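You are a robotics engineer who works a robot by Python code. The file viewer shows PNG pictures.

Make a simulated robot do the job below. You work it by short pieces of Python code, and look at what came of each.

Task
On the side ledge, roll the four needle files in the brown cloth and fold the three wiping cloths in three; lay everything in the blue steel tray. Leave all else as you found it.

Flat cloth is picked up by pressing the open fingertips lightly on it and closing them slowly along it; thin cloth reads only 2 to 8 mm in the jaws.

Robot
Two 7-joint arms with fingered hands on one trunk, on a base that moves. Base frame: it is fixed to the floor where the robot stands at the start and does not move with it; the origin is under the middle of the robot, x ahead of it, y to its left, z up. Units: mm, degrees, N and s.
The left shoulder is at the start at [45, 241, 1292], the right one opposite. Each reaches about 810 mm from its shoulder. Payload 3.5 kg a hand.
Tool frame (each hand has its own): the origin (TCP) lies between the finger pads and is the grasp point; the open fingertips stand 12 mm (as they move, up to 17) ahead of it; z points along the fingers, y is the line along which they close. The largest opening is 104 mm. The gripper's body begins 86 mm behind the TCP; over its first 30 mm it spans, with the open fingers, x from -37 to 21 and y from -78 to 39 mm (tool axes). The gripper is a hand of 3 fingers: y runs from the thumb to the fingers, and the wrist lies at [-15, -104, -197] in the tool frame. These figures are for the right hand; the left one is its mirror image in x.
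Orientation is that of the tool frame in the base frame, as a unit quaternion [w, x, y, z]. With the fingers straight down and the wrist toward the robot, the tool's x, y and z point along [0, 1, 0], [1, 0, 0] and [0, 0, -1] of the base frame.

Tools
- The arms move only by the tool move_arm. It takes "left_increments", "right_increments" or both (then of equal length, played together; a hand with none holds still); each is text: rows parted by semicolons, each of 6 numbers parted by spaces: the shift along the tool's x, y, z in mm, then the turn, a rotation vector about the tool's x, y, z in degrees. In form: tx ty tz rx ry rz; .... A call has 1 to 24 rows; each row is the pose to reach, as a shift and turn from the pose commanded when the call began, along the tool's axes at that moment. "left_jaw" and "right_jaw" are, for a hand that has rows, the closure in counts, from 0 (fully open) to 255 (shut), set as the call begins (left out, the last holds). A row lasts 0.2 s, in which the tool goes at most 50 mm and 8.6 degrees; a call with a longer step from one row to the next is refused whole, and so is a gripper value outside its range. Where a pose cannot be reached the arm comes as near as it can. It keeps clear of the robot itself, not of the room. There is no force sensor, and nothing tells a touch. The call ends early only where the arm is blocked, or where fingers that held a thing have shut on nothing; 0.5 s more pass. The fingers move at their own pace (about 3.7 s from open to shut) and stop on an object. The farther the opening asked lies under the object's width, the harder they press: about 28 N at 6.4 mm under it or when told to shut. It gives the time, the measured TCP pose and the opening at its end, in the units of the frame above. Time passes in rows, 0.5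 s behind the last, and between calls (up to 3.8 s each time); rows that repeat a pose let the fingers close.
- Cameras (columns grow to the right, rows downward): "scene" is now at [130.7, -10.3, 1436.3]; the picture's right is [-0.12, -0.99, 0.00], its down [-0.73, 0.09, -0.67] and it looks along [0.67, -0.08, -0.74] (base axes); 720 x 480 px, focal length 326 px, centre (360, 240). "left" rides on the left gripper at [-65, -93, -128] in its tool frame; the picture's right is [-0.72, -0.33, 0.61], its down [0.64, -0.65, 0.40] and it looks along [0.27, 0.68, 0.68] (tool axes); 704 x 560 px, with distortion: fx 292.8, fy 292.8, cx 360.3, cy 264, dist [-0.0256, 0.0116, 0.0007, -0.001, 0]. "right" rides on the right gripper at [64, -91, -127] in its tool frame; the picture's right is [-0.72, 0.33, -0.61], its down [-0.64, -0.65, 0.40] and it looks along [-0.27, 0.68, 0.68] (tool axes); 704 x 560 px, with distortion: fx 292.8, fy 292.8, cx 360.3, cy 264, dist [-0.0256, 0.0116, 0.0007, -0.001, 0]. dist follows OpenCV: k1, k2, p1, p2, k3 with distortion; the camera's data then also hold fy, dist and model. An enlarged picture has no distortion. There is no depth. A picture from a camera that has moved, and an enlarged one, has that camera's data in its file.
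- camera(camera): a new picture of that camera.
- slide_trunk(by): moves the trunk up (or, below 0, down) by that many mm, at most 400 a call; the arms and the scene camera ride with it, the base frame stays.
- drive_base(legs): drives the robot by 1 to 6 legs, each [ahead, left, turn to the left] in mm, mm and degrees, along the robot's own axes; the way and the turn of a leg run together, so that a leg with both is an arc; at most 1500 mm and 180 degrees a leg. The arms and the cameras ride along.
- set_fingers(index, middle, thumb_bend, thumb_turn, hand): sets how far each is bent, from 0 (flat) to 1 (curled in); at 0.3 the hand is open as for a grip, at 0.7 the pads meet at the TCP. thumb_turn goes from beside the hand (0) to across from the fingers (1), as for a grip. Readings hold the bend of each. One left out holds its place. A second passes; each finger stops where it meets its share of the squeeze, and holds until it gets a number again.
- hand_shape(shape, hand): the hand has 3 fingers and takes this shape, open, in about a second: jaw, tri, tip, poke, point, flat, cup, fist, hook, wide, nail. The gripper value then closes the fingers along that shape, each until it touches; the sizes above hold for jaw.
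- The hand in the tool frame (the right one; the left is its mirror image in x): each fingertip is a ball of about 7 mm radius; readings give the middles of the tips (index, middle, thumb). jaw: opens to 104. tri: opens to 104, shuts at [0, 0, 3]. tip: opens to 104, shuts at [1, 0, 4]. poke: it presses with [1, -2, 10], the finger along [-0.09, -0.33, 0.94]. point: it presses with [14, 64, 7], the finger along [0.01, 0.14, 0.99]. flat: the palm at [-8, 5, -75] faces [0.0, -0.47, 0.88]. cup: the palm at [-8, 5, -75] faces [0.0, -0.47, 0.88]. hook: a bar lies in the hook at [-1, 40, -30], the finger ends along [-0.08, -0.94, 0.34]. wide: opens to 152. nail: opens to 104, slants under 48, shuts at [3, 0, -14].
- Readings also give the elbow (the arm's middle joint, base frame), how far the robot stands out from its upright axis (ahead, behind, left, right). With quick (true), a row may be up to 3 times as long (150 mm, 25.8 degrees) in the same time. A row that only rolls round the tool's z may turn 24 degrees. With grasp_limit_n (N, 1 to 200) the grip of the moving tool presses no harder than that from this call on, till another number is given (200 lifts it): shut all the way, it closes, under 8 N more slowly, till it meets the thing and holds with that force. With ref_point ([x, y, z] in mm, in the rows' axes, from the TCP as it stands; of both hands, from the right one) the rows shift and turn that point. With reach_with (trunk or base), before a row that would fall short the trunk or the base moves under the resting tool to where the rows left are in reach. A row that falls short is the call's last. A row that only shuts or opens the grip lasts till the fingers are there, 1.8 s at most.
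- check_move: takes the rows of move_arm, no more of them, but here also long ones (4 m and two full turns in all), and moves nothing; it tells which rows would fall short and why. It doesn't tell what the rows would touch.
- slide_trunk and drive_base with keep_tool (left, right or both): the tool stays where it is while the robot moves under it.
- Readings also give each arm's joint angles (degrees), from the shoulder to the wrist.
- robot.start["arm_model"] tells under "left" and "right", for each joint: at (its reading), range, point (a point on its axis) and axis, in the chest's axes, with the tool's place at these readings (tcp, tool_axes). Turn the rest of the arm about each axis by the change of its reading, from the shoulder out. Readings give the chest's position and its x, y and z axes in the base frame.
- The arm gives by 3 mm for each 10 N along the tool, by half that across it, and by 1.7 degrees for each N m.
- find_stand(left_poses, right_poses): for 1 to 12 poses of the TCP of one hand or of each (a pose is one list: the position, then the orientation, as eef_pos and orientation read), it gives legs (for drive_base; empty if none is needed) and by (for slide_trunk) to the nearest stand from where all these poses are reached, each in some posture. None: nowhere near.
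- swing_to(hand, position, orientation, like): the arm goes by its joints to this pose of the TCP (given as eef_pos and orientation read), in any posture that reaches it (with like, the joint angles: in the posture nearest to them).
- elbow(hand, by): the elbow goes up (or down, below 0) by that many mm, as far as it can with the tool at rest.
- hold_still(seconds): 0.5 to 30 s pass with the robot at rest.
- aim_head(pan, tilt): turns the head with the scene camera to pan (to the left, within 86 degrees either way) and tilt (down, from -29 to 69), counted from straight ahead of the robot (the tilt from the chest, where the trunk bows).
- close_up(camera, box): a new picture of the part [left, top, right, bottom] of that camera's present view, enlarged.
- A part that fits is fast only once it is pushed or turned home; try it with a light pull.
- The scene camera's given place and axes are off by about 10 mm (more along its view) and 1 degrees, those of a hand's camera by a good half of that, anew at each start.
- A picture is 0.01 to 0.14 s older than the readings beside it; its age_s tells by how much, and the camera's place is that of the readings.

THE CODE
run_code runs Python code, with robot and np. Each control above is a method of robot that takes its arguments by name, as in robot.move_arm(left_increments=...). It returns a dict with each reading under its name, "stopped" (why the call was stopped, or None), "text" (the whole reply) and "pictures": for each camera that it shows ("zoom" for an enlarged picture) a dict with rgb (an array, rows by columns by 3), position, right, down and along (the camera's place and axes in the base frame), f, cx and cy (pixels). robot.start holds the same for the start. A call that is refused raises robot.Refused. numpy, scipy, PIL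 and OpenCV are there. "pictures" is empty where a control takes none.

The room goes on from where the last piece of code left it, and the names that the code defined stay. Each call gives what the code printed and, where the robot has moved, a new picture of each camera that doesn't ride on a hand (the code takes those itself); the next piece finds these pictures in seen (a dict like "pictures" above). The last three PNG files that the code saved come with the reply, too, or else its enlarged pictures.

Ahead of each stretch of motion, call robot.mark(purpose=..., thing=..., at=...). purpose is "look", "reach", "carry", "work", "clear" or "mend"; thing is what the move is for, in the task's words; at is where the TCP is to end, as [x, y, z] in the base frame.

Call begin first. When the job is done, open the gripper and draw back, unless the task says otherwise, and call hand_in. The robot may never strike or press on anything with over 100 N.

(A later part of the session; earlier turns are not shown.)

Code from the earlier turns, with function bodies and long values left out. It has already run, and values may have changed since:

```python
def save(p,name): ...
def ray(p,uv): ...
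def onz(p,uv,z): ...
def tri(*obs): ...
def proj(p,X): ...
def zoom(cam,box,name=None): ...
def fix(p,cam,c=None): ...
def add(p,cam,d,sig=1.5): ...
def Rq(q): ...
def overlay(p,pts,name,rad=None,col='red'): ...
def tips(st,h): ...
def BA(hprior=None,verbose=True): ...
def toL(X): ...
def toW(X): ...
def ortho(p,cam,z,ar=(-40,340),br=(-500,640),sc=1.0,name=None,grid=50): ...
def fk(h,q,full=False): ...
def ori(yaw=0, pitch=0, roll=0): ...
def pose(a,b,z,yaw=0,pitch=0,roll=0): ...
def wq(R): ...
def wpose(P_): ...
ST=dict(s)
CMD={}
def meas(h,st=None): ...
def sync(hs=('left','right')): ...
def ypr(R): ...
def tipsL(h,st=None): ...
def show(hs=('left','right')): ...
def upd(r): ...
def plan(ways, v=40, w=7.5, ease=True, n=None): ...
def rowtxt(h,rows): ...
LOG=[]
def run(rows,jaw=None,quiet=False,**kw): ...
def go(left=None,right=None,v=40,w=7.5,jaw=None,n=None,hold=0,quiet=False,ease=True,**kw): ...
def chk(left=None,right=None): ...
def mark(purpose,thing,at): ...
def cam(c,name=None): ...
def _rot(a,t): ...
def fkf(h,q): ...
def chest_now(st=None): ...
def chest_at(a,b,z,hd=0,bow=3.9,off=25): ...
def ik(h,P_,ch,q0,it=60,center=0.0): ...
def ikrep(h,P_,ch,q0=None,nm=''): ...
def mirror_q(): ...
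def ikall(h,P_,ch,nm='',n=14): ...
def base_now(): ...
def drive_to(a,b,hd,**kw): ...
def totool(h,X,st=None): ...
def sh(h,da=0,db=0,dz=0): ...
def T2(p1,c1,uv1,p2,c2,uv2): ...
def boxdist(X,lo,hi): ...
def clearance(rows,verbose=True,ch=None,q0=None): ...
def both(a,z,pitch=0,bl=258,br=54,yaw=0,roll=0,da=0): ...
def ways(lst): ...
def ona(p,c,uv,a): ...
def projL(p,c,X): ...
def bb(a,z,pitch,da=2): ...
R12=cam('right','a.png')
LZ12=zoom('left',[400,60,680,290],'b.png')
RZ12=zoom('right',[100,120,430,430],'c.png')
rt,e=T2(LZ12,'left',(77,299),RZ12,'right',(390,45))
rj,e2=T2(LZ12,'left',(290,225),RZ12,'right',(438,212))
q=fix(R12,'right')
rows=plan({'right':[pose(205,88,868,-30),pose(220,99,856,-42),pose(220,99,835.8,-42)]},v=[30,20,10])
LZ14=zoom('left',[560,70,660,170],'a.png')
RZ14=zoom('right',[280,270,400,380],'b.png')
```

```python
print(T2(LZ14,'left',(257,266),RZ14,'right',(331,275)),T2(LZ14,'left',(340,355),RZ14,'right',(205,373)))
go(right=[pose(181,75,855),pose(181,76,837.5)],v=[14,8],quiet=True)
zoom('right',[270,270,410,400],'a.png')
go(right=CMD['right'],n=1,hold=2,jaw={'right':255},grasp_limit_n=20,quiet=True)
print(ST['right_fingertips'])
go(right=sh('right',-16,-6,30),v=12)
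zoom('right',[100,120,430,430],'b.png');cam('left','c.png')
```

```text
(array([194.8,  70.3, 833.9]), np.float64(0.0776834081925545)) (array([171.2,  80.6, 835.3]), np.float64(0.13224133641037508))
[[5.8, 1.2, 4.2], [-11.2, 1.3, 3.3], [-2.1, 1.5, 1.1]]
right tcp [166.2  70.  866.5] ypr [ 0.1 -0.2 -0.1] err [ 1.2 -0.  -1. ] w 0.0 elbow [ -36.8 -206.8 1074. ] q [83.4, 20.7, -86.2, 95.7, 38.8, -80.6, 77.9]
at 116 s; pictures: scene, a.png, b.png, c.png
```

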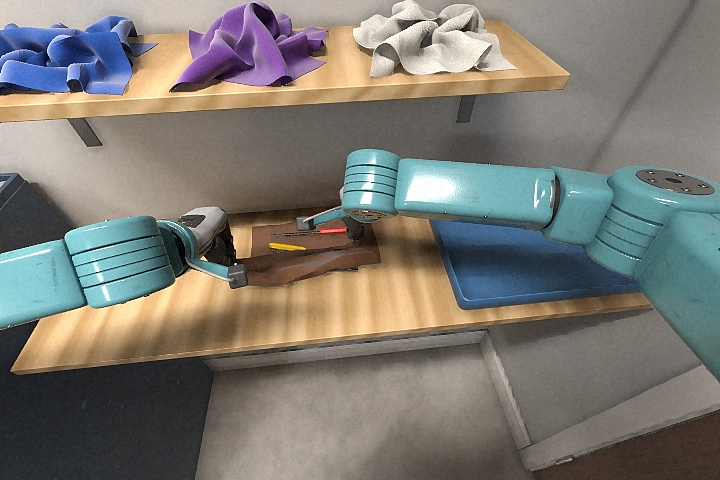

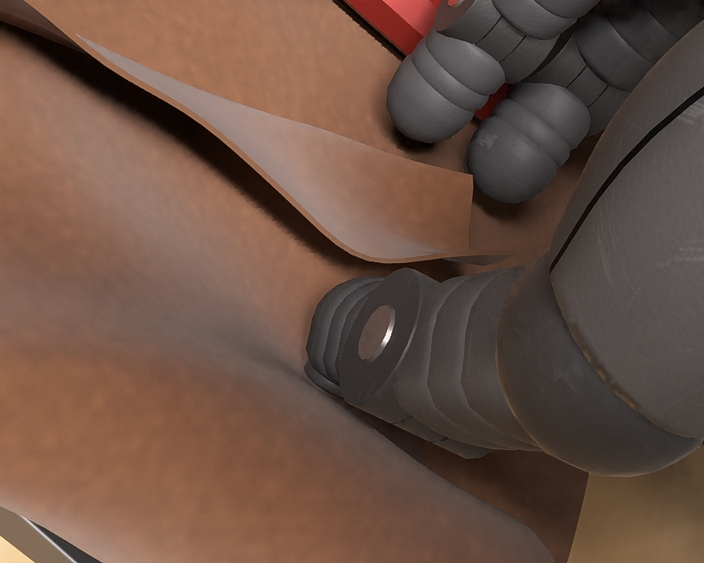

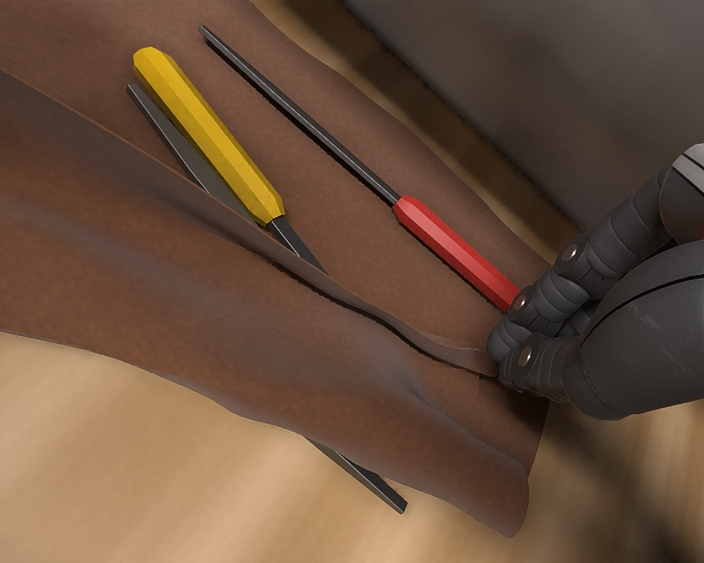

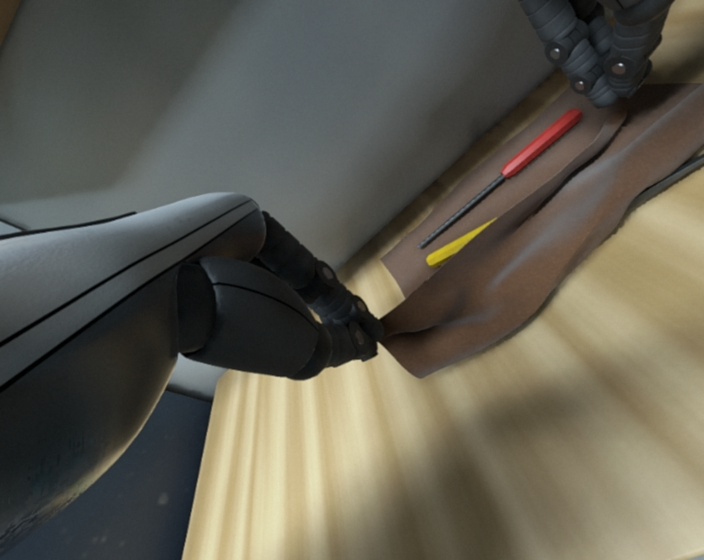

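```python
LZ15=zoom('left',[560,60,660,160],'a.png');RZ15=zoom('right',[280,270,400,380],'b.png');SZ15=zoom('scene',[315,215,390,265],'c.png')
```

```text
at 116 s; pictures: a.png, b.png, c.png
```

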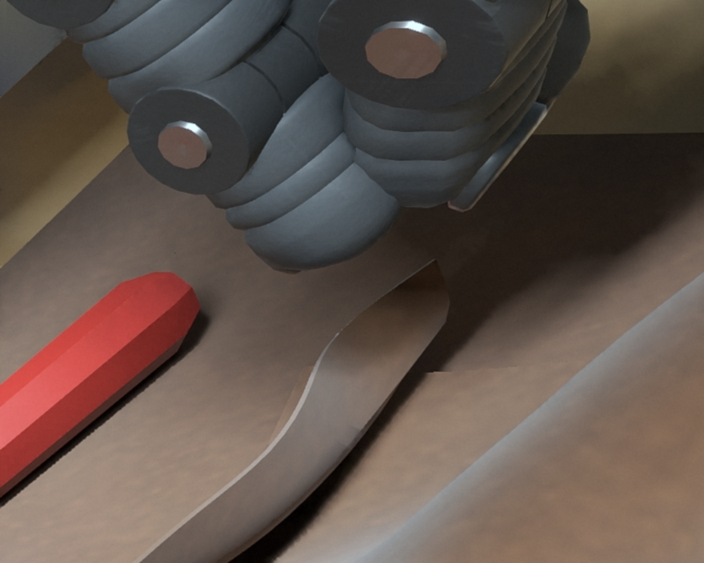

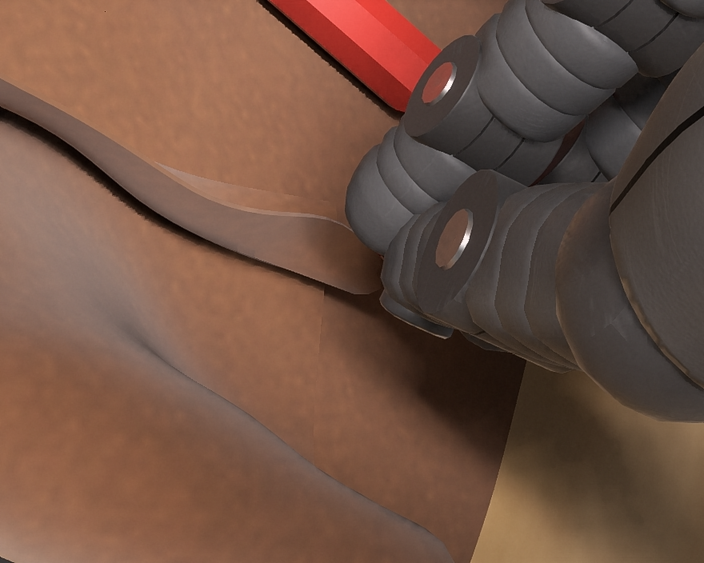

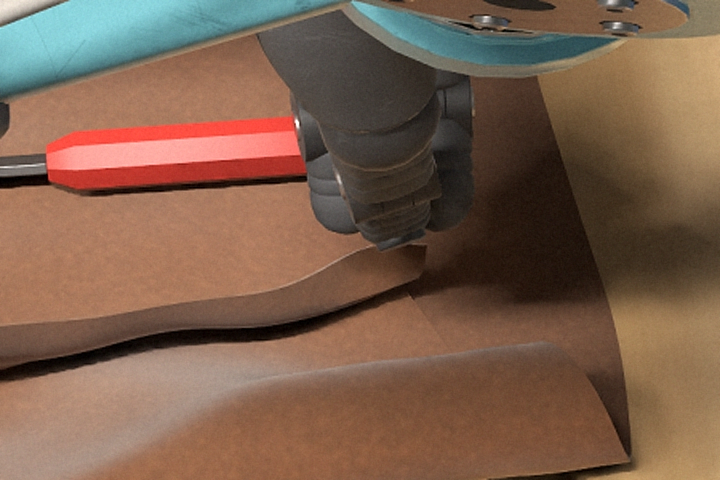

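```python
print(T2(LZ15,'left',(435,262),SZ15,'scene',(427,247)),T2(LZ15,'left',(335,335),RZ15,'right',(330,215)),T2(LZ15,'left',(268,452),RZ15,'right',(215,203)),T2(LZ15,'left',(447,320),SZ15,'scene',(424,275)))
print(ST['left_fingertips'])
def edge3d(p1,c1,pts1,p2,c2,pts2,n=8):
    # points of polyline 1 matched to polyline 2 by the epipolar rule
    q1,q2=fix(p1,c1),fix(p2,c2);B=np.array(pts2,float);B=np.concatenate([np.linspace(B[i],B[i+1],30) for i in range(len(B)-1)]);out=[]
    for a_ in pts1:
        r=[tri((q1,a_),(q2,b_)) for b_ in B];i=int(np.argmin([x[1][0] for x in r]));out.append(np.r_[toL(r[i][0]),r[i][1][0]])
    return np.array(out)
print(edge3d(SZ15,'scene',[(400,244),(365,250),(320,270),(270,292),(180,305),(60,322)],LZ15,'left',[(435,262),(385,297),(335,335),(315,370),(300,410),(268,452),(200,510),(140,560)]))
```

```text
(array([179.7,  59.8, 835.7]), np.float64(0.44061094245217425)) (array([178.6,  74.5, 839.1]), np.float64(0.705673820613198)) (array([170.1,  90.1, 838.4]), np.float64(0.22468263345750283)) (array([179. ,  60.5, 827.6]), np.float64(0.21155667646678683))
[[-5.5, -3.8, 2.1], [8.2, 2.9, 5.0], [2.9, -6.2, 3.0]]
[[198.9  63.5 814.6   0. ]
 [172.6  72.6 843.9   0. ]
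 [192.3  80.8 816.1   0. ]
 [167.3  91.9 840.7   0.5]
 [152.1 109.1 856.4   0. ]
 [106.3 127.8 908.1   0.4]]
at 116 s; pictures: none, as the robot has not moved
```

```python
LZ16=zoom('left',[400,80,660,300],'a.png');RZ16=zoom('right',[80,150,380,400],'b.png')
```

```text
at 116 s; pictures: a.png, b.png
```

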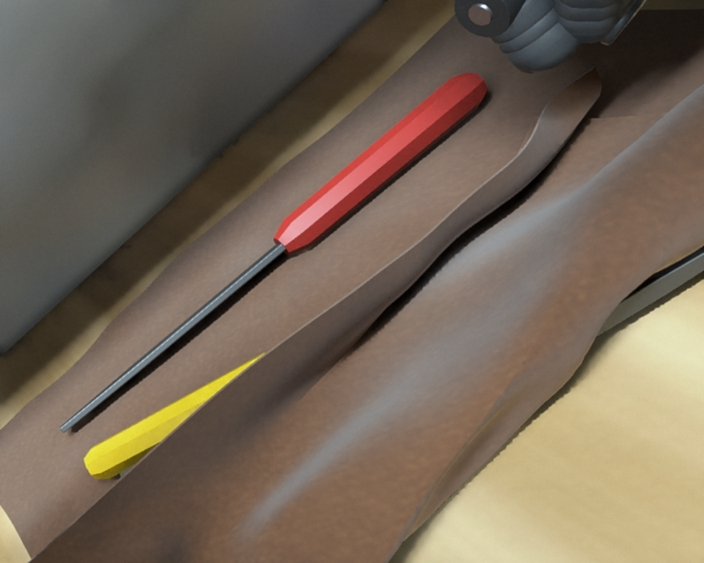

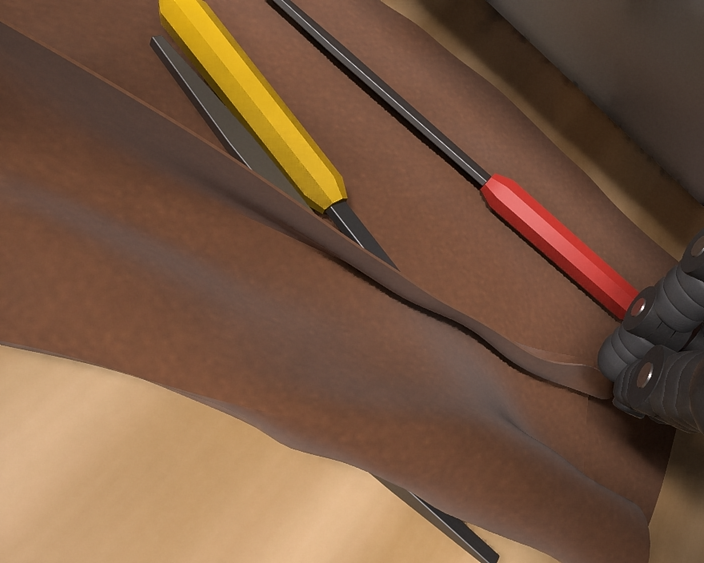

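```python
mark('mend','brown cloth',[30,285,895])
rows=plan({'left':[pose(65,280,905,0,12),pose(28,286,895,0,14)],'right':[pose(150,55,876),pose(130,45,885)]},v=16);clearance(rows);run(rows,jaw={'right':180})
L17=cam('left','a.png');RZ17=zoom('right',[0,60,430,430],'b.png');SZ17=zoom('scene',[200,200,440,360],'c.png')
```

```text
left ikerr 14.7 {'cab': (36, 'elbow', 5)} q [ 71.  54. -86. 144.  13. -93.  88.] elbow [-144.  580. 1058.] j6min -93 j4max 144
right ikerr 0.0 {'shelf': (38, 'wrist', 0)} q [ 84.  27. -85. 109.  39. -86.  81.] elbow [ -47. -240. 1080.] j6min -86 j4max 109
left tcp [ 37.6 283.5 897.1] ypr [-0.2 13.3 -0.1] err [ 9.6 -2.5  2.1] w 0.0 elbow [-141.1  577.7 1058. ] q [70.6, 53.0, -83.6, 143.9, 15.7, -91.4, 86.4]
right tcp [135.   45.7 882.4] ypr [-0.  -0.1 -0.1] err [ 5.   0.7 -2.6] w 32.8 elbow [ -45.9 -237.7 1082. ] q [84.3, 27.0, -86.1, 107.1, 39.6, -84.7, 81.0]
at 117 s; pictures: scene, a.png, b.png, c.png
```

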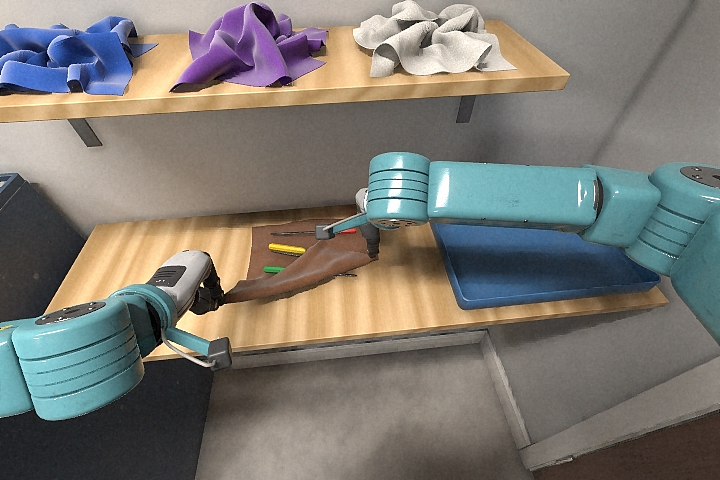

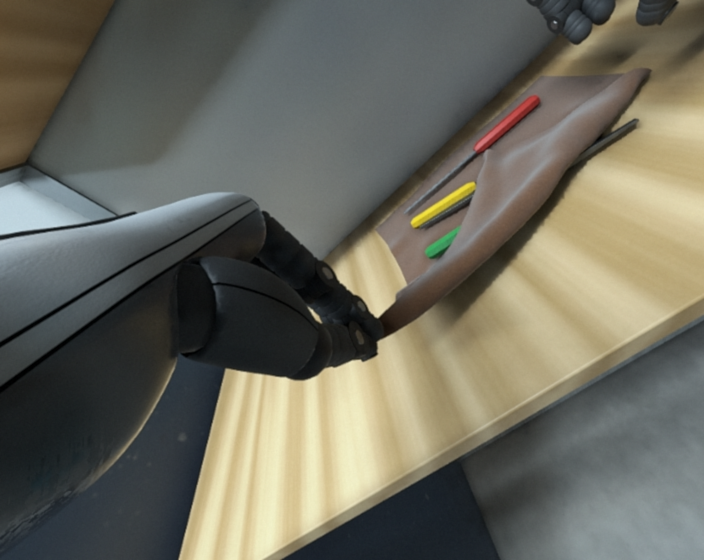

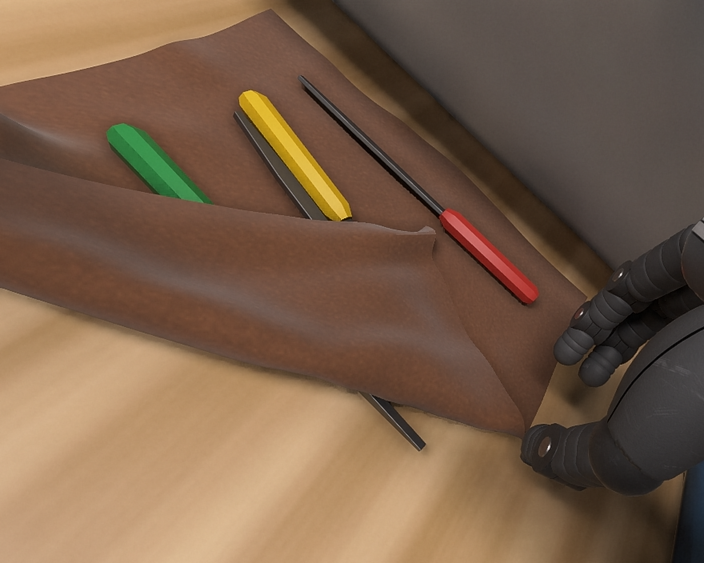

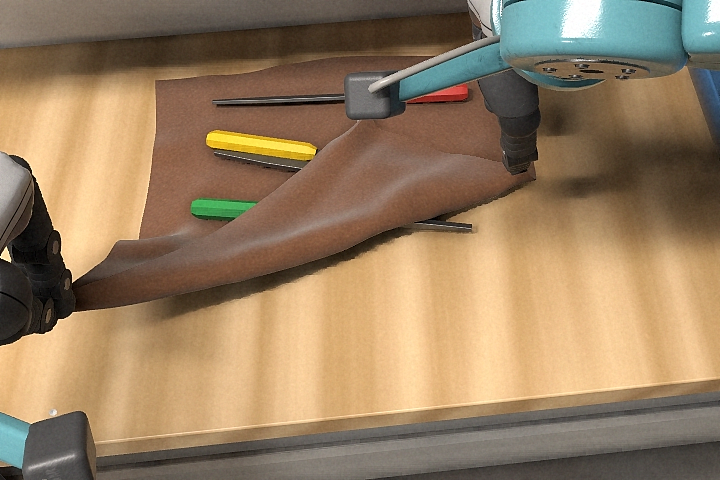

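```python
print(LOG[-1][:400])
LZ17=zoom('left',[440,90,600,230],'a.png');RZ17b=zoom('right',[170,180,340,340],'b.png');SZ17b=zoom('scene',[285,220,385,287],'c.png')
```

```text
time_s: 117.0
left_eef_pos: [533.7, 199.8, 897.1]
left_orientation: [0.089, 0.758, 0.642, 0.074]
left_grip_width: 0.0
left_shape: jaw
left_bend: [0.72, 0.71, 0.7, 1.0]
left_fingertips: [[-5.5, -3.8, 2.1], [8.2, 2.9, 5.0], [2.9, -6.2, 3.0]]
left_joint angles: [70.6, 53.0, -83.6, 143.9, 15.7, -91.4, 86.4]
left_elbow: [405.0, 519.0, 1058.0]
left hand out of reach, approached as far as the arm can: ro
at 117 s; pictures: a.png, b.png, c.png
```

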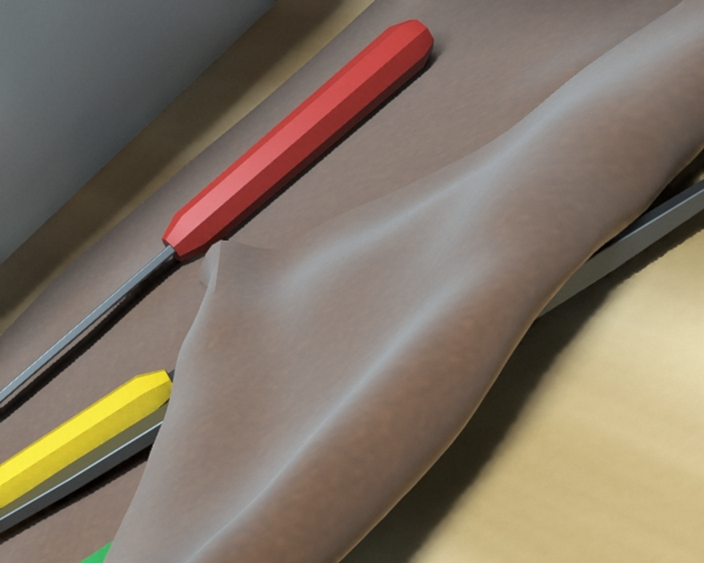

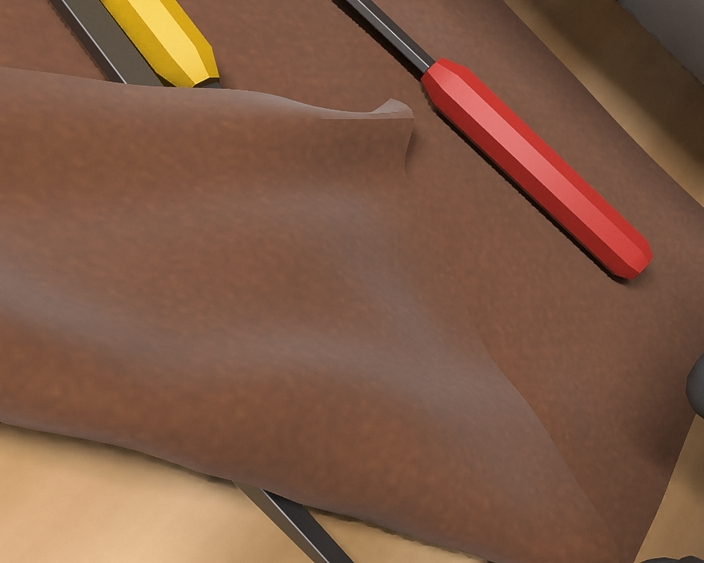

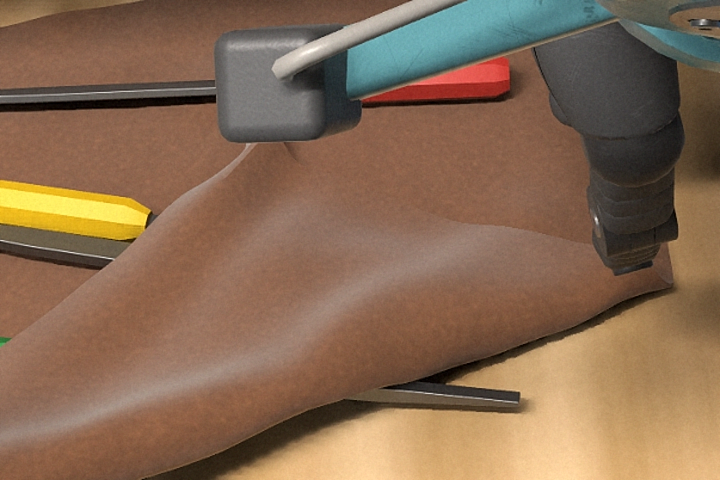

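```python
print(LOG[-1][380:900])
_run0=run
def run(rows,jaw=None,quiet=False,**kw):
    N=len(next(iter(rows.values())));nc=int(np.ceil(N/24));cuts=np.linspace(0,N,nc+1).round().astype(int)
    for c in range(nc):
        arg=dict(kw)
        for h in rows:
            arg[h+'_increments']=rowtxt(h,rows[h][cuts[c]:cuts[c+1]])
            if jaw and h in jaw and c==0: arg[h+'_jaw']=int(jaw[h])
        r=upd(robot.move_arm(**arg));LOG.append(r['text'])
        if r.get('stopped') or 'out of reach' in r['text'] or 'short' in r['text']:
            print(r['text']);sync(tuple(rows));show(tuple(rows));raise RuntimeError('stopped or short')
        for h in rows: CMD[h]=rows[h][cuts[c+1]-1]
    if not quiet: show(tuple(rows))
    return r
sync()
r=upd(robot.hand_shape(shape='hook',hand='right'));print(ST['right_fingertips'],ST['right_grip_width'])
rows=plan({'left':[pose(48,286,918,0,0)],'right':[pose(150,105,882,20)]},v=20);clearance(rows);run(rows)
L18=cam('left','a.png');RZ18=zoom('right',[0,60,500,460],'b.png');SZ18=zoom('scene',[200,200,440,360],'c.png')
```

```text
r as the arm can: row 5 (row 5: joint 4 at its end (1 is at the shoulder); short by 3.0 mm and 0.0 degrees)
right_eef_pos: [591.4, -50.6, 882.4]
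right_orientation: [0.0, 0.762, 0.647, -0.001]
right_grip_width: 32.8
right_shape: jaw
right_bend: [0.59, 0.58, 0.57, 1.0]
right_fingertips: [[6.3, 21.7, 3.9], [-11.0, 22.2, 4.3], [0.4, -24.5, 2.6]]
right_joint angles: [84.3, 27.0, -86.1, 107.1, 39.6, -84.7, 81.0]
right_elbow: [367.0, -301.0, 1082.0]
left joints allow a turn about the tool's z of: [270.0, -70.0]
right join
[[7.8, 34.6, -14.7], [-10.0, 39.7, -6.7], [49.2, 49.3, -42.3]] 40.0
left ikerr 0.0 {'cab': (41, 'elbow', 0)} q [ 78.  51. -76. 136.  42. -91.  79.] elbow [-122.  572. 1085.] j6min -91 j4max 143
right ikerr 0.0 {'shelf': (28, 'wrist', 4)} q [ 86.  21. -87.  98.  45. -71.  62.] elbow [ -35. -209. 1086.] j6min -83 j4max 106
left tcp [ 48.8 286.2 917.8] ypr [ 0.3 -0.1  0.2] err [ 0.8  0.2 -0.2] w 0.0 elbow [-120.7  570.9 1086. ] q [79.1, 51.0, -76.7, 135.7, 42.3, -91.4, 79.7]
right tcp [150.4 105.6 881.6] ypr [19.9 -0.1 -0.2] err [ 0.4  0.6 -0.4] w 40.0 elbow [ -33.7 -207.3 1088. ] q [86.3, 20.9, -87.4, 97.7, 44.9, -70.6, 62.6]
at 120 s; pictures: scene, a.png, b.png, c.png
```

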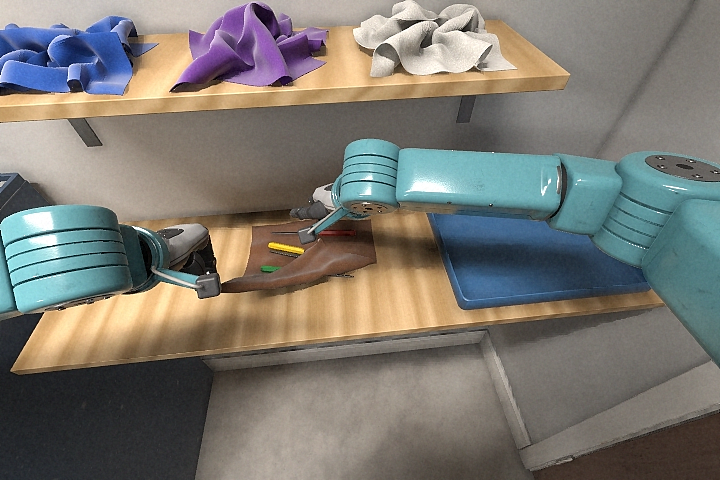

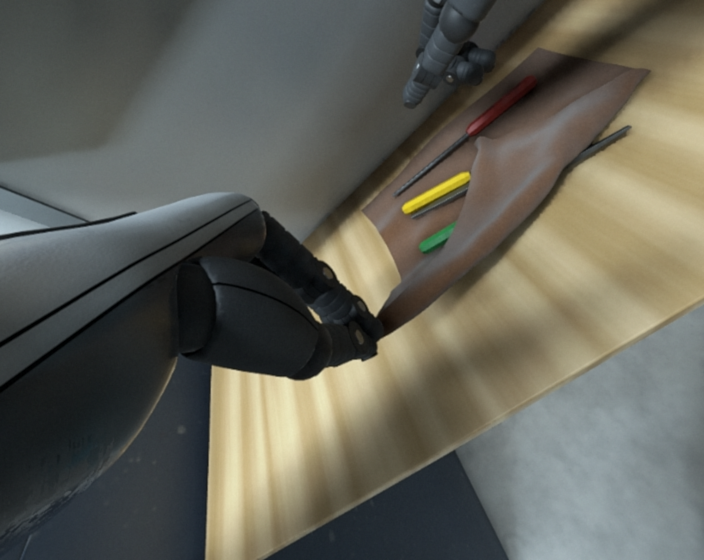

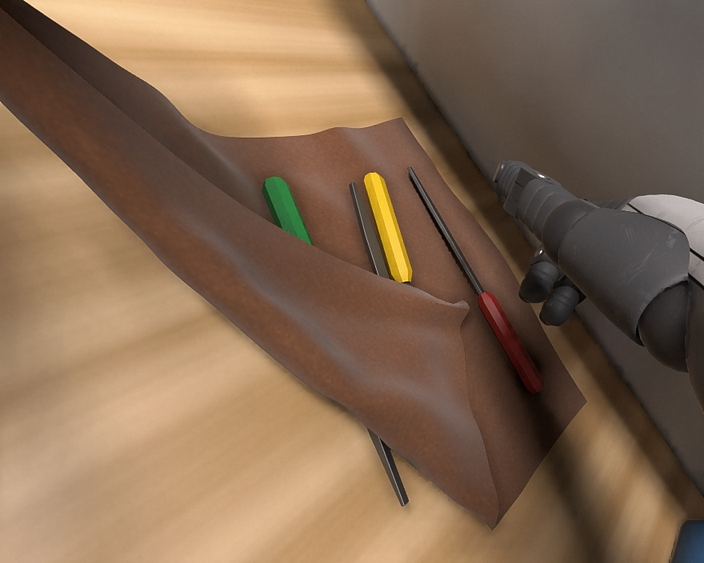

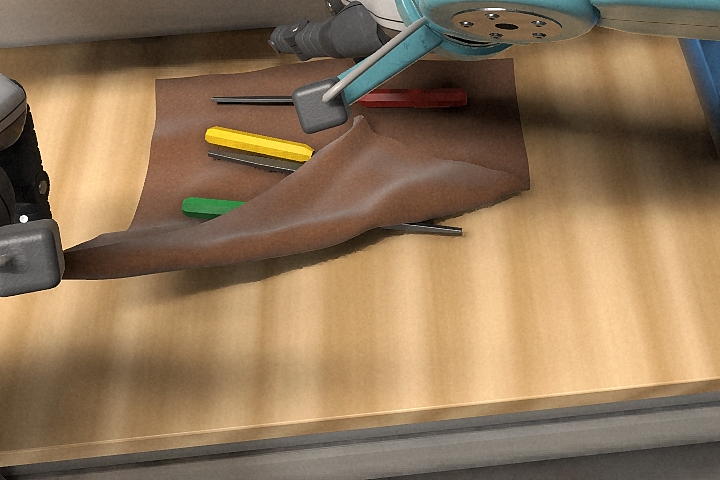

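```python
print(edge3d(RZ18,'right',[(180,183),(230,205),(272,224),(312,246),(345,262),(380,278),(412,284),(445,301),(467,303)],SZ18,'scene',[(130,233),(175,228),(215,219),(245,203),(270,188),(295,171),(314,153),(335,138),(357,117),(364,118)]))
print(edge3d(RZ18,'right',[(178,277),(250,340),(330,398)],SZ18,'scene',[(65,280),(130,277),(200,268),(280,256),(340,243),(380,228),(450,213),(528,190)]))
```

```text
[[ 82.2 217.1 886.7   0. ]
 [101.9 219.7 861.1   0. ]
 [125.2 220.4 832.6   0. ]
 [138.7 205.8 827.    0. ]
 [152.1 193.2 821.6   0. ]
 [160.9 175.9 827.    0. ]
 [201.  169.3 793.8   0.1]
 [181.7 145.7 836.3   0.1]
 [205.5 137.8 822.4   0.9]]
[[ 74.6 200.  858.4   0.3]
 [ 85.3 172.9 846.2   0.3]
 [101.  137.1 834.8   0.2]]
at 120 s; pictures: none, as the robot has not moved
```

```python
RZ19=zoom('right',[230,200,420,380],'a.png')
ortho(RZ19,'right',824,ar=(120,250),br=(40,200),sc=4.5,name='b.png',grid=10);
```

```text
at 120 s; pictures: a.png, b.png
```

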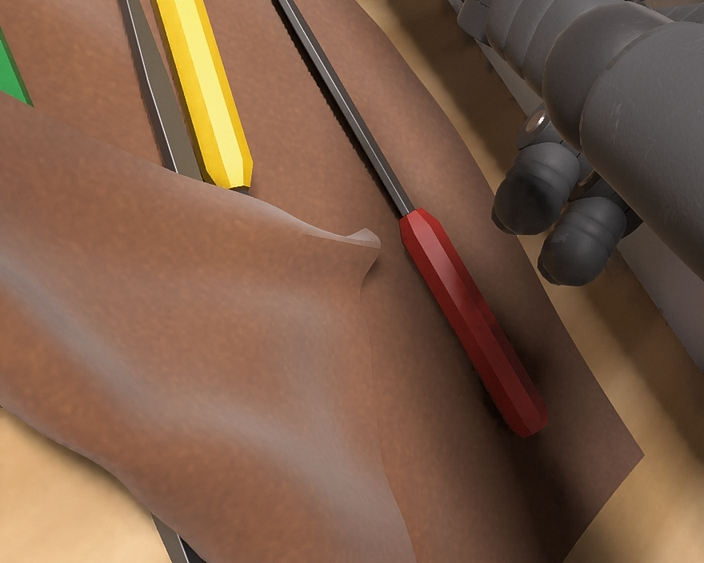

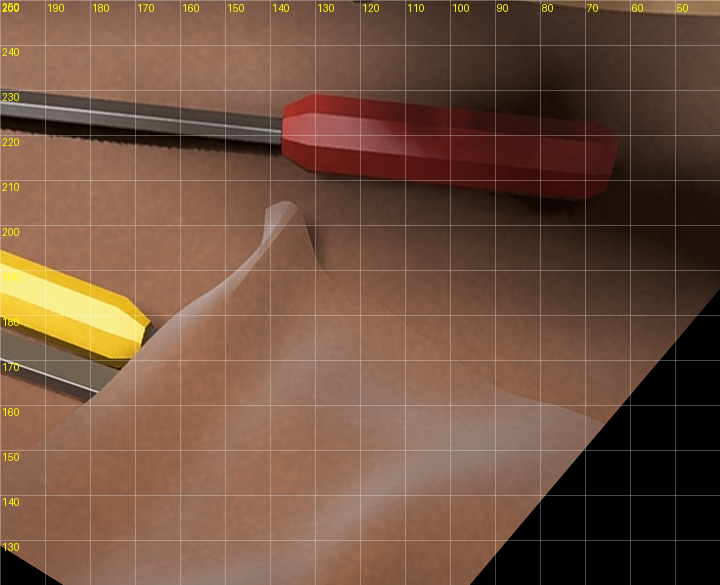

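```python
r=upd(robot.hand_shape(shape='jaw',hand='right'))
mark('mend','brown cloth',[187,138,834])
rows=plan({'right':[pose(180,130,872,50),pose(187,138,856,60)]},v=20);clearance(rows);run(rows,jaw={'right':178},quiet=True)
go(right=CMD['right'],n=1,hold=1,quiet=True)
go(right=pose(187,138,834.4,60),v=8);print(tipsL('right'))
LZ20=zoom('left',[420,70,580,210],'a.png');zoom('right',[250,250,430,420],'b.png')
```

```text
right ikerr 0.0 {'shelf': (14, 'wrist', 2)} q [ 86.  15. -87.  71.  80. -48.  -5.] elbow [ -28. -176. 1083.] j6min -67 j4max 96
right tcp [187.1 138.6 833.6] ypr [59.8  0.1 -0.1] err [ 0.1  0.6 -0.8] w 31.9 elbow [ -31.4 -171.5 1069. ] q [82.7, 13.9, -86.5, 69.0, 78.1, -46.6, -5.7]
[[193.6 161.1 829.4]
 [208.4 152.9 830.5]
 [174.8 117.5 830.5]]
at 125 s; pictures: scene, a.png, b.png
```

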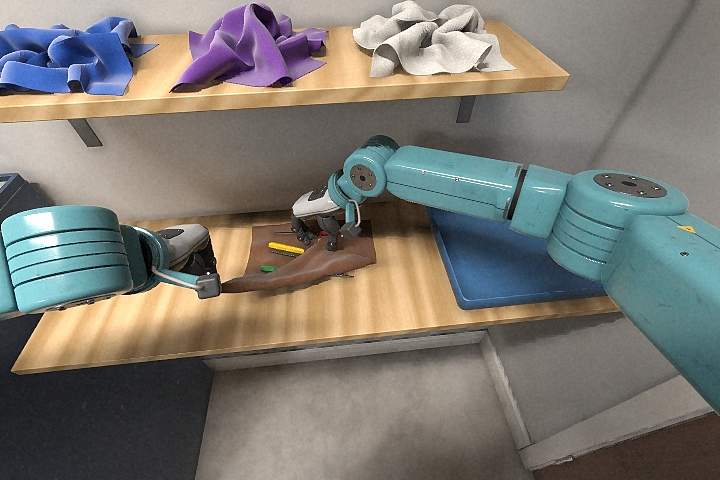

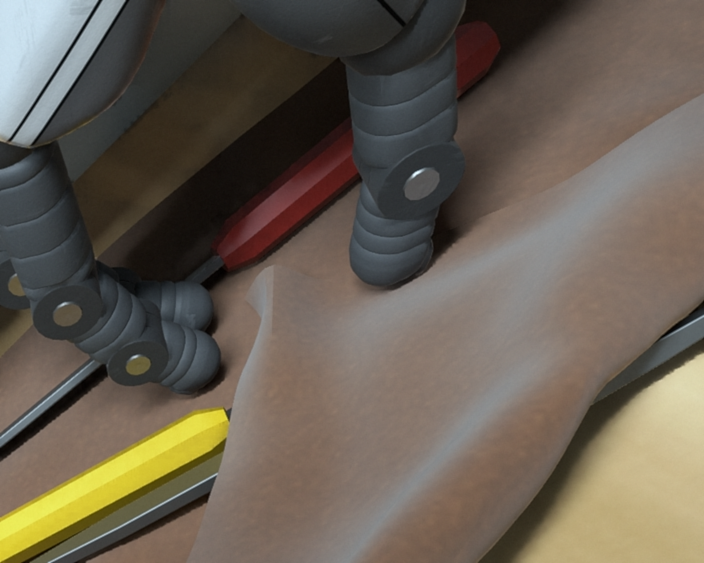

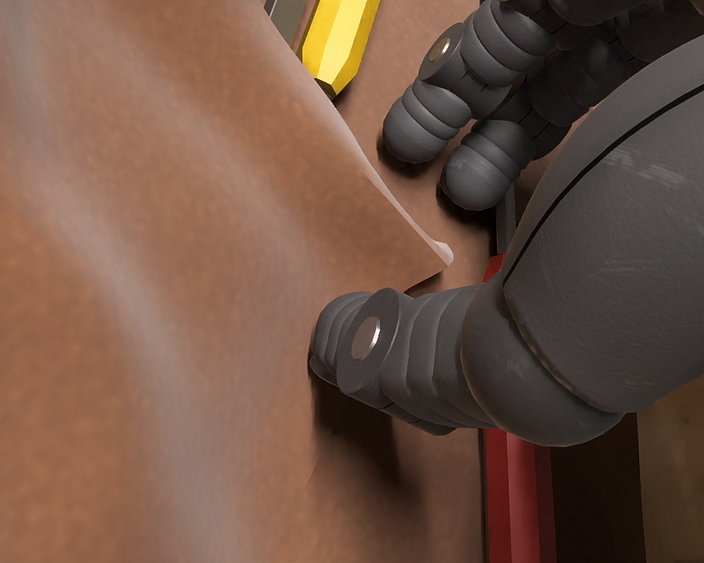

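```python
go(right=sh('right',-1,0,0),n=1,hold=3,jaw={'right':255},quiet=True)
print(ST['right_fingertips'])
zoom('left',[420,70,580,210],'a.png')
go(right=pose(172,122,864,50),v=12)
print(ST['right_fingertips'])
zoom('left',[420,40,660,260],'b.png');zoom('right',[150,150,450,450],'c.png')
```

```text
[[5.9, 7.3, 5.0], [-10.7, 11.1, 4.5], [0.1, -12.1, 2.0]]
right tcp [172.  122.8 863.9] ypr [49.8  0.   0.3] err [ 0.   0.8 -0.1] w 0.0 elbow [ -32.5 -202.  1089. ] q [86.7, 19.9, -88.6, 82.9, 67.6, -49.7, 17.9]
[[6.6, 1.9, 3.4], [-10.6, 1.6, 3.8], [-2.2, -4.1, 3.2]]
at 128 s; pictures: scene, a.png, b.png, c.png
```

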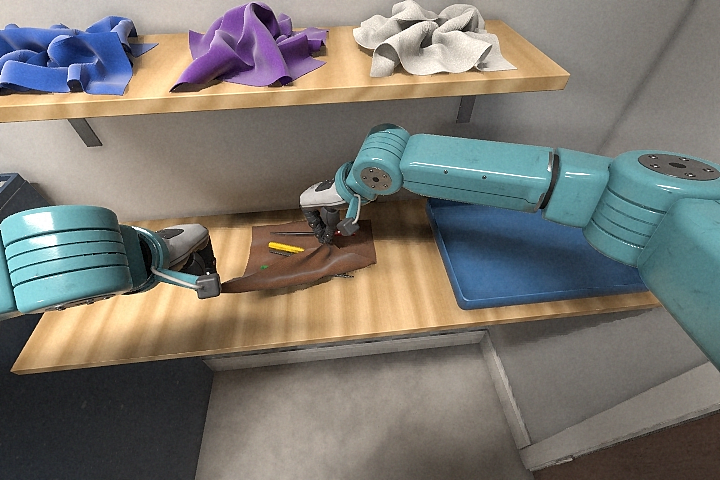

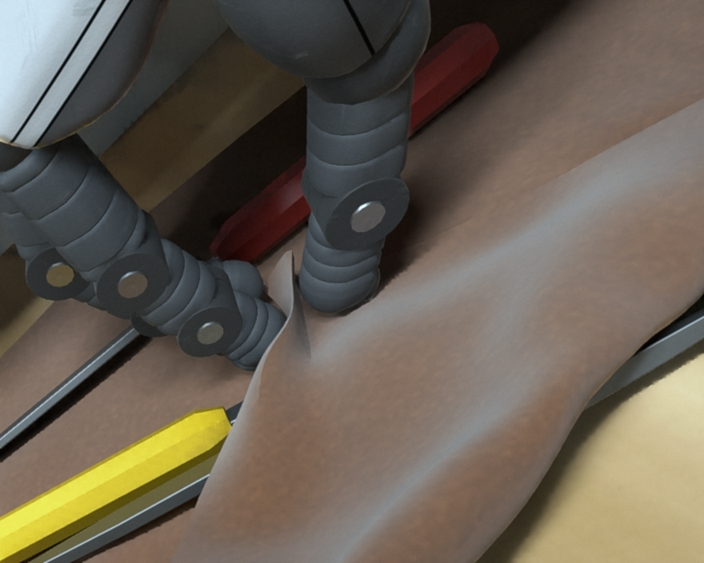

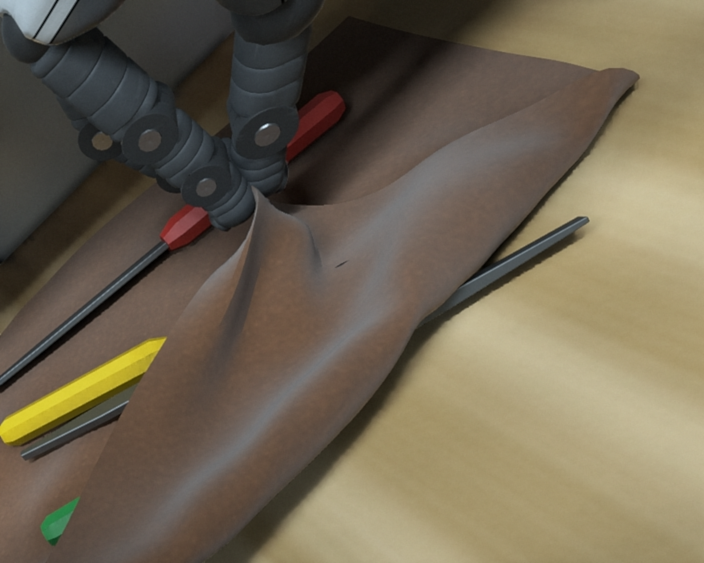

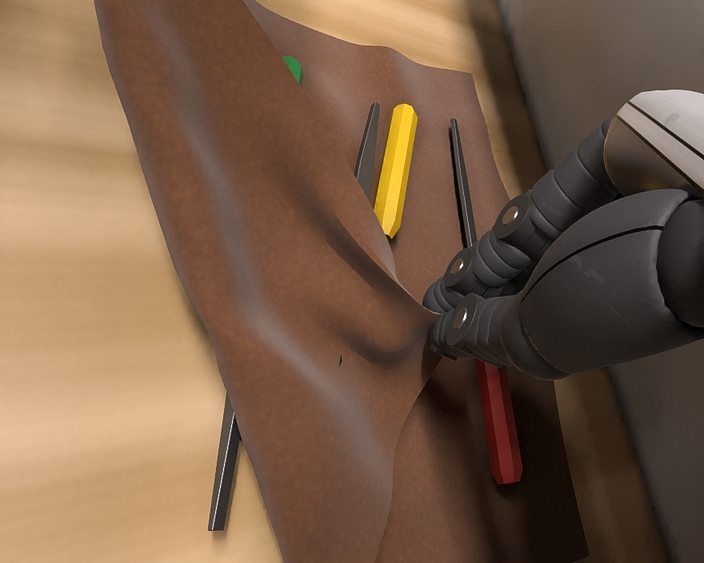

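```python
mark('mend','brown cloth',[15,45,842])
rows=plan({'left':[pose(48,284,912,0,-2),pose(42,280,890,0,-5),pose(22,276,852,-5,-8)],'right':[pose(135,90,895,35),pose(75,58,897,18,-3),pose(24,44,852,8,-8)]},v=18);clearance(rows);run(rows)
L21=cam('left','a.png');RZ21=cam('right','b.png');SZ21=zoom('scene',[200,200,440,360],'c.png')
```

```text
left ikerr 0.0 {} q [ 73.  50. -81. 132.  41. -85.  76.] elbow [-127.  567. 1062.] j6min -91 j4max 136
right ikerr 0.0 {'shelf': (10, 'wrist', 1)} q [ 82.  32. -92. 125.  43. -87.  86.] elbow [ -59. -261. 1073.] j6min -87 j4max 125
left tcp [ 22.2 274.7 851.5] ypr [-4.7 -8.  -0.2] err [ 0.2 -1.3 -0.5] w 0.0 elbow [-125.   566.1 1063. ] q [73.7, 50.0, -82.2, 132.1, 41.3, -84.7, 76.6]
right tcp [ 23.9  46.8 852.3] ypr [ 7.9 -7.9  0.2] err [-0.1  2.8  0.3] w 0.0 elbow [ -58.6 -259.  1068. ] q [81.5, 31.3, -90.6, 124.9, 42.4, -88.3, 86.1]
at 132 s; pictures: scene, a.png, b.png, c.png
```

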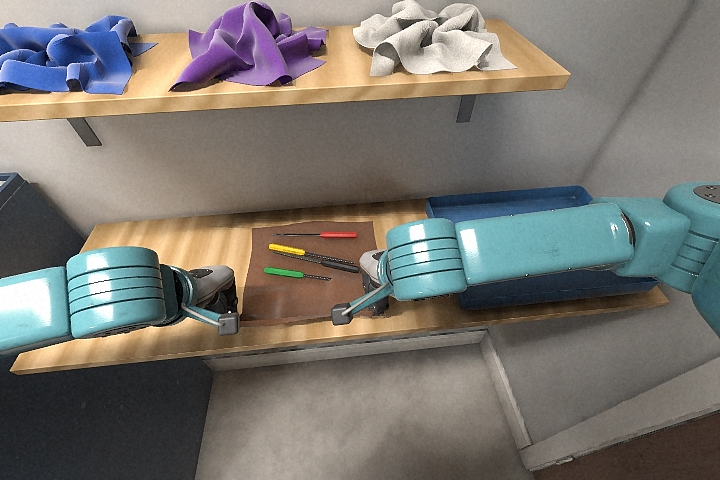

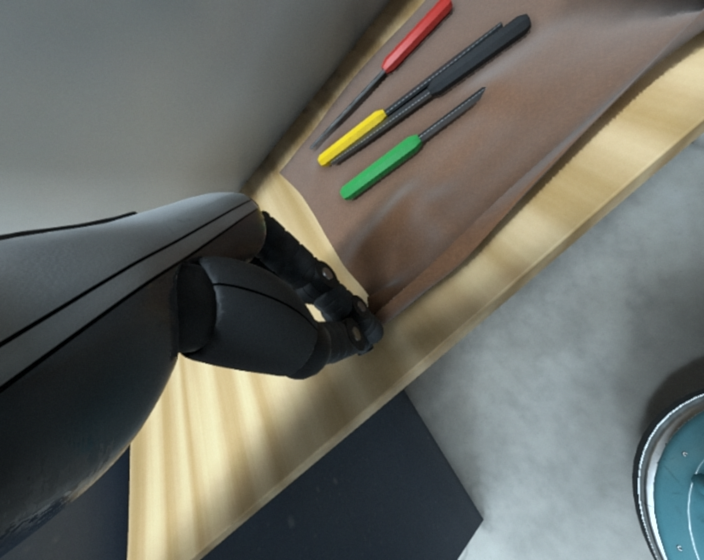

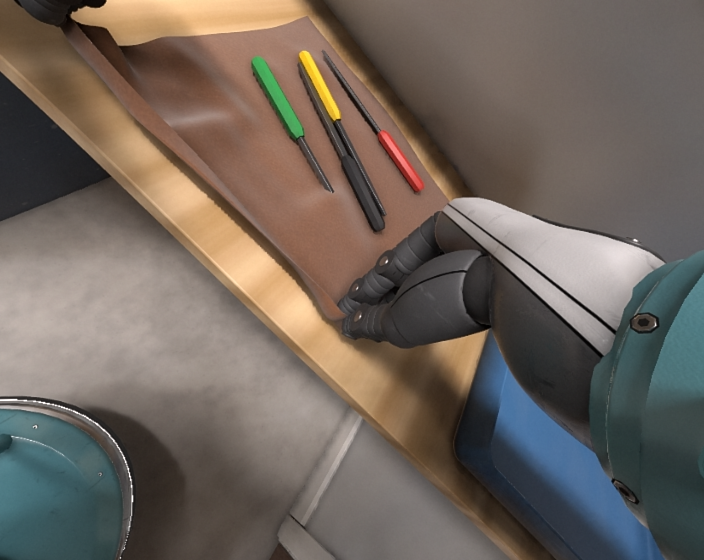

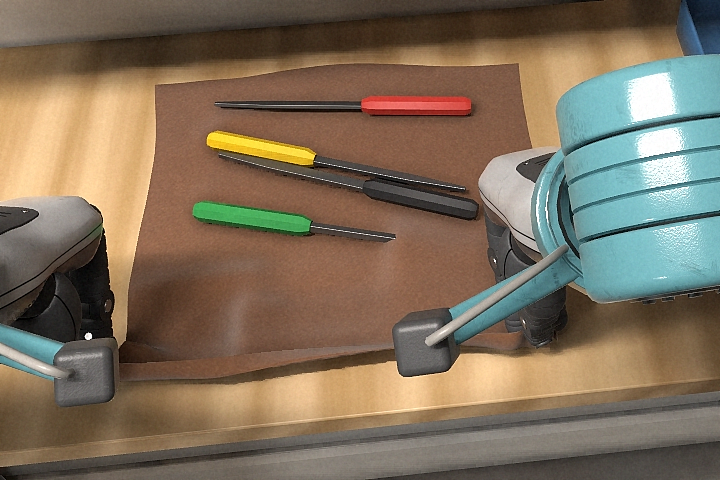

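```python
rows=plan({'left':[pose(4,272,844,-8,-10),pose(-12,272,838,-10,-12)],'right':[pose(5,47,844,8,-10),pose(-12,47,838,8,-12)]},v=10);clearance(rows);run(rows)
zoom('scene',[200,200,440,360],'a.png')
mark('clear','brown cloth',[20,275,880])
go(left=CMD['left'],right=CMD['right'],n=1,hold=3,jaw={'left':182,'right':182},quiet=True)
rows=plan({'left':[pose(-10,272,862,-10,-12),pose(70,245,880,-12,0)],'right':[pose(-10,47,862,8,-12),pose(60,-5,885,5,0)]},v=[16,35]);clearance(rows);run(rows)
SZ22=zoom('scene',[200,200,440,360],'b.png');L22=cam('left','c.png');R22=cam('right')
```

```text
left ikerr 0.0 {'ledge': (30, 'knuckle', 4), 'cab': (41, 'elbow', 4)} q [ 72.  51. -84. 135.  43. -84.  74.] elbow [-131.  571. 1059.] j6min -84 j4max 135
right ikerr 0.0 {'ledge': (30, 'knuckle', 4)} q [ 79.  31. -92. 128.  44. -91.  89.] elbow [ -61. -256. 1058.] j6min -91 j4max 128
left tcp [-11.6 272.1 837.5] ypr [ -9.7 -11.9   0.3] err [ 0.4  0.1 -0.5] w 0.0 elbow [-131.5  569.1 1058. ] q [71.8, 50.7, -83.9, 135.0, 42.3, -84.2, 73.9]
right tcp [-11.8  47.8 837.8] ypr [  7.7 -11.7  -0.2] err [ 0.2  0.8 -0.2] w 0.0 elbow [ -60.3 -255.2 1059. ] q [79.6, 30.5, -92.4, 127.7, 43.3, -90.7, 89.5]
left ikerr 0.0 {'ledge': (38, 'knuckle', 0), 'cab': (44, 'elbow', 0)} q [ 77.  46. -81. 127.  38. -80.  70.] elbow [-107.  550. 1068.] j6min -86 j4max 137
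right ikerr 0.0 {'ledge': (38, 'knuckle', 0)} q [ 85.  42. -90. 129.  38. -85.  84.] elbow [ -82. -306. 1091.] j6min -93 j4max 131
left tcp [ 70.8 245.5 879.8] ypr [-12.   -0.    0.2] err [ 0.8  0.5 -0.2] w 30.2 elbow [-106.1  550.  1069. ] q [76.8, 45.7, -80.9, 127.2, 38.4, -79.7, 69.5]
right tcp [ 60.1  -4.5 885.4] ypr [ 4.8  0.  -0.2] err [0.1 0.5 0.4] w 31.4 elbow [ -80.5 -305.2 1091. ] q [84.8, 41.5, -89.6, 129.2, 38.6, -85.6, 84.5]
at 138 s; pictures: scene, a.png, b.png, c.png
```

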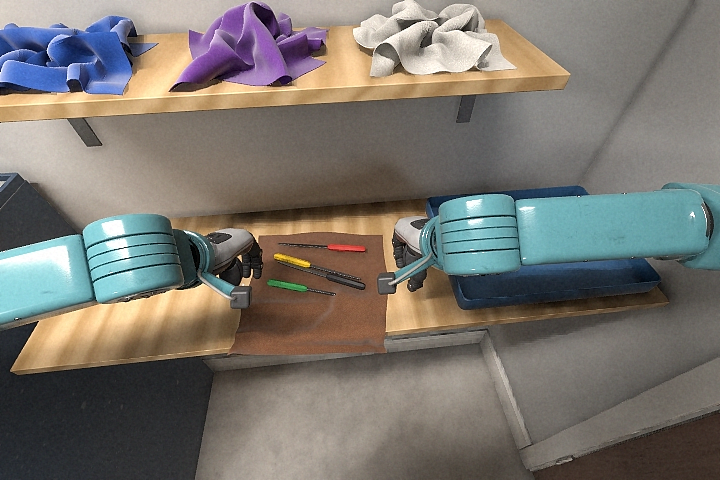

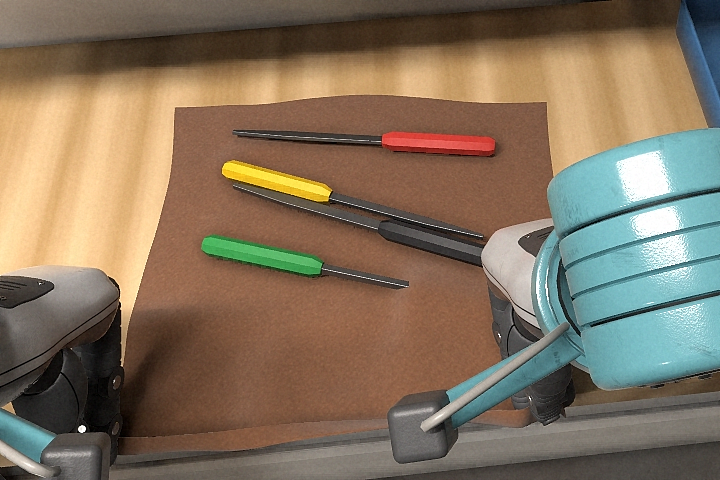

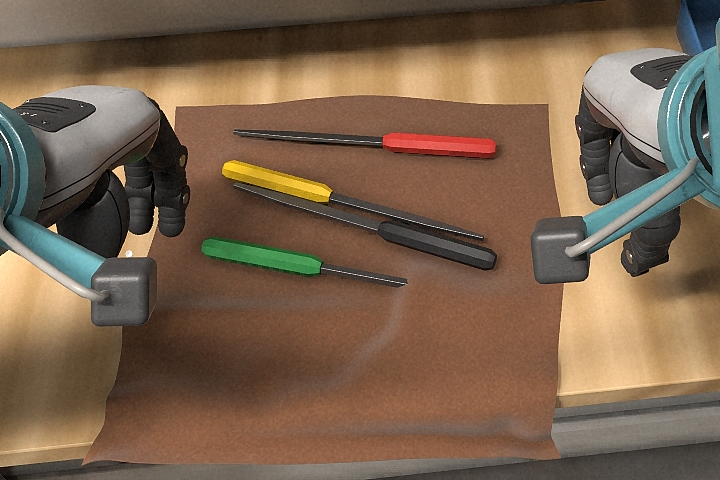

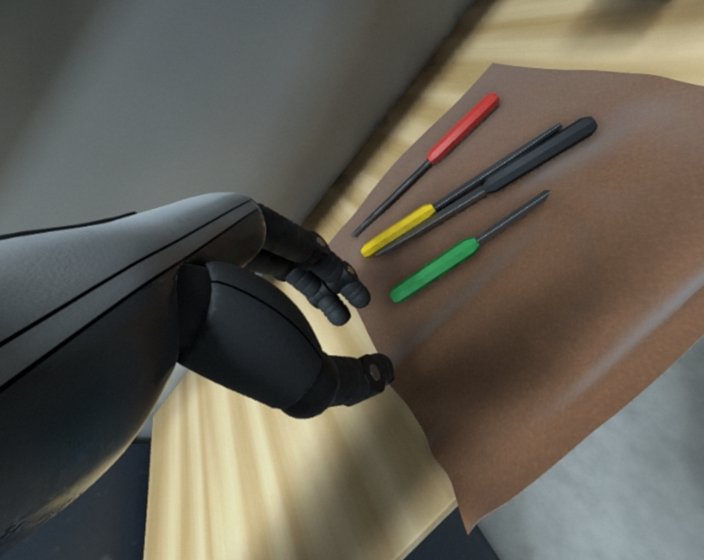

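```python
ortho(SZ22,'scene',828,ar=(-50,260),br=(-10,310),sc=2.4,name='a.png',grid=20)
q=fix(SZ22,'scene');ql=fix(L22,'left')
for n,pts in dict(green=[(202,246),(321,266),(408,283)],yellow=[(223,169),(331,195),(484,238)],black=[(234,184),(379,229),(496,262)],red=[(234,132),(384,142),(496,149)]).items(): print(n,[toL(onz(q,uv,827.5))[:2] for uv in pts])
print('green L',[toL(onz(ql,uv,827.5))[:2] for uv in [(392,299),(478,242),(549,191)]])
print('far',[toL(onz(q,uv,821))[:2] for uv in [(176,107),(250,106),(360,95),(470,103),(548,104)]],'near',[toL(onz(q,uv,815))[:2] for uv in [(82,464),(300,462),(561,458)]])
```

```text
green [array([108.8, 230.2]), array([ 87.2, 160.8]), array([ 70.3, 111.7])]
yellow [array([165.6, 221.7]), array([137.7, 154.8]), array([96. , 65.4])]
black [array([152.9, 214.2]), array([109.3, 126.6]), array([78.7, 60.4])]
red [array([195.6, 216.7]), array([176.3, 120.8]), array([162.5,  50.5])]
green L [array([109.2, 229.6]), array([ 85.5, 160.2]), array([ 71.1, 111.1])]
far [array([228. , 258.2]), array([223.3, 208.9]), array([225. , 135.5]), array([209.3,  62.4]), array([202.5,  10.7])] near [array([-10.7, 284.2]), array([-21.9, 173.1]), array([-34.4,  40.1])]
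at 138 s; pictures: a.png
```

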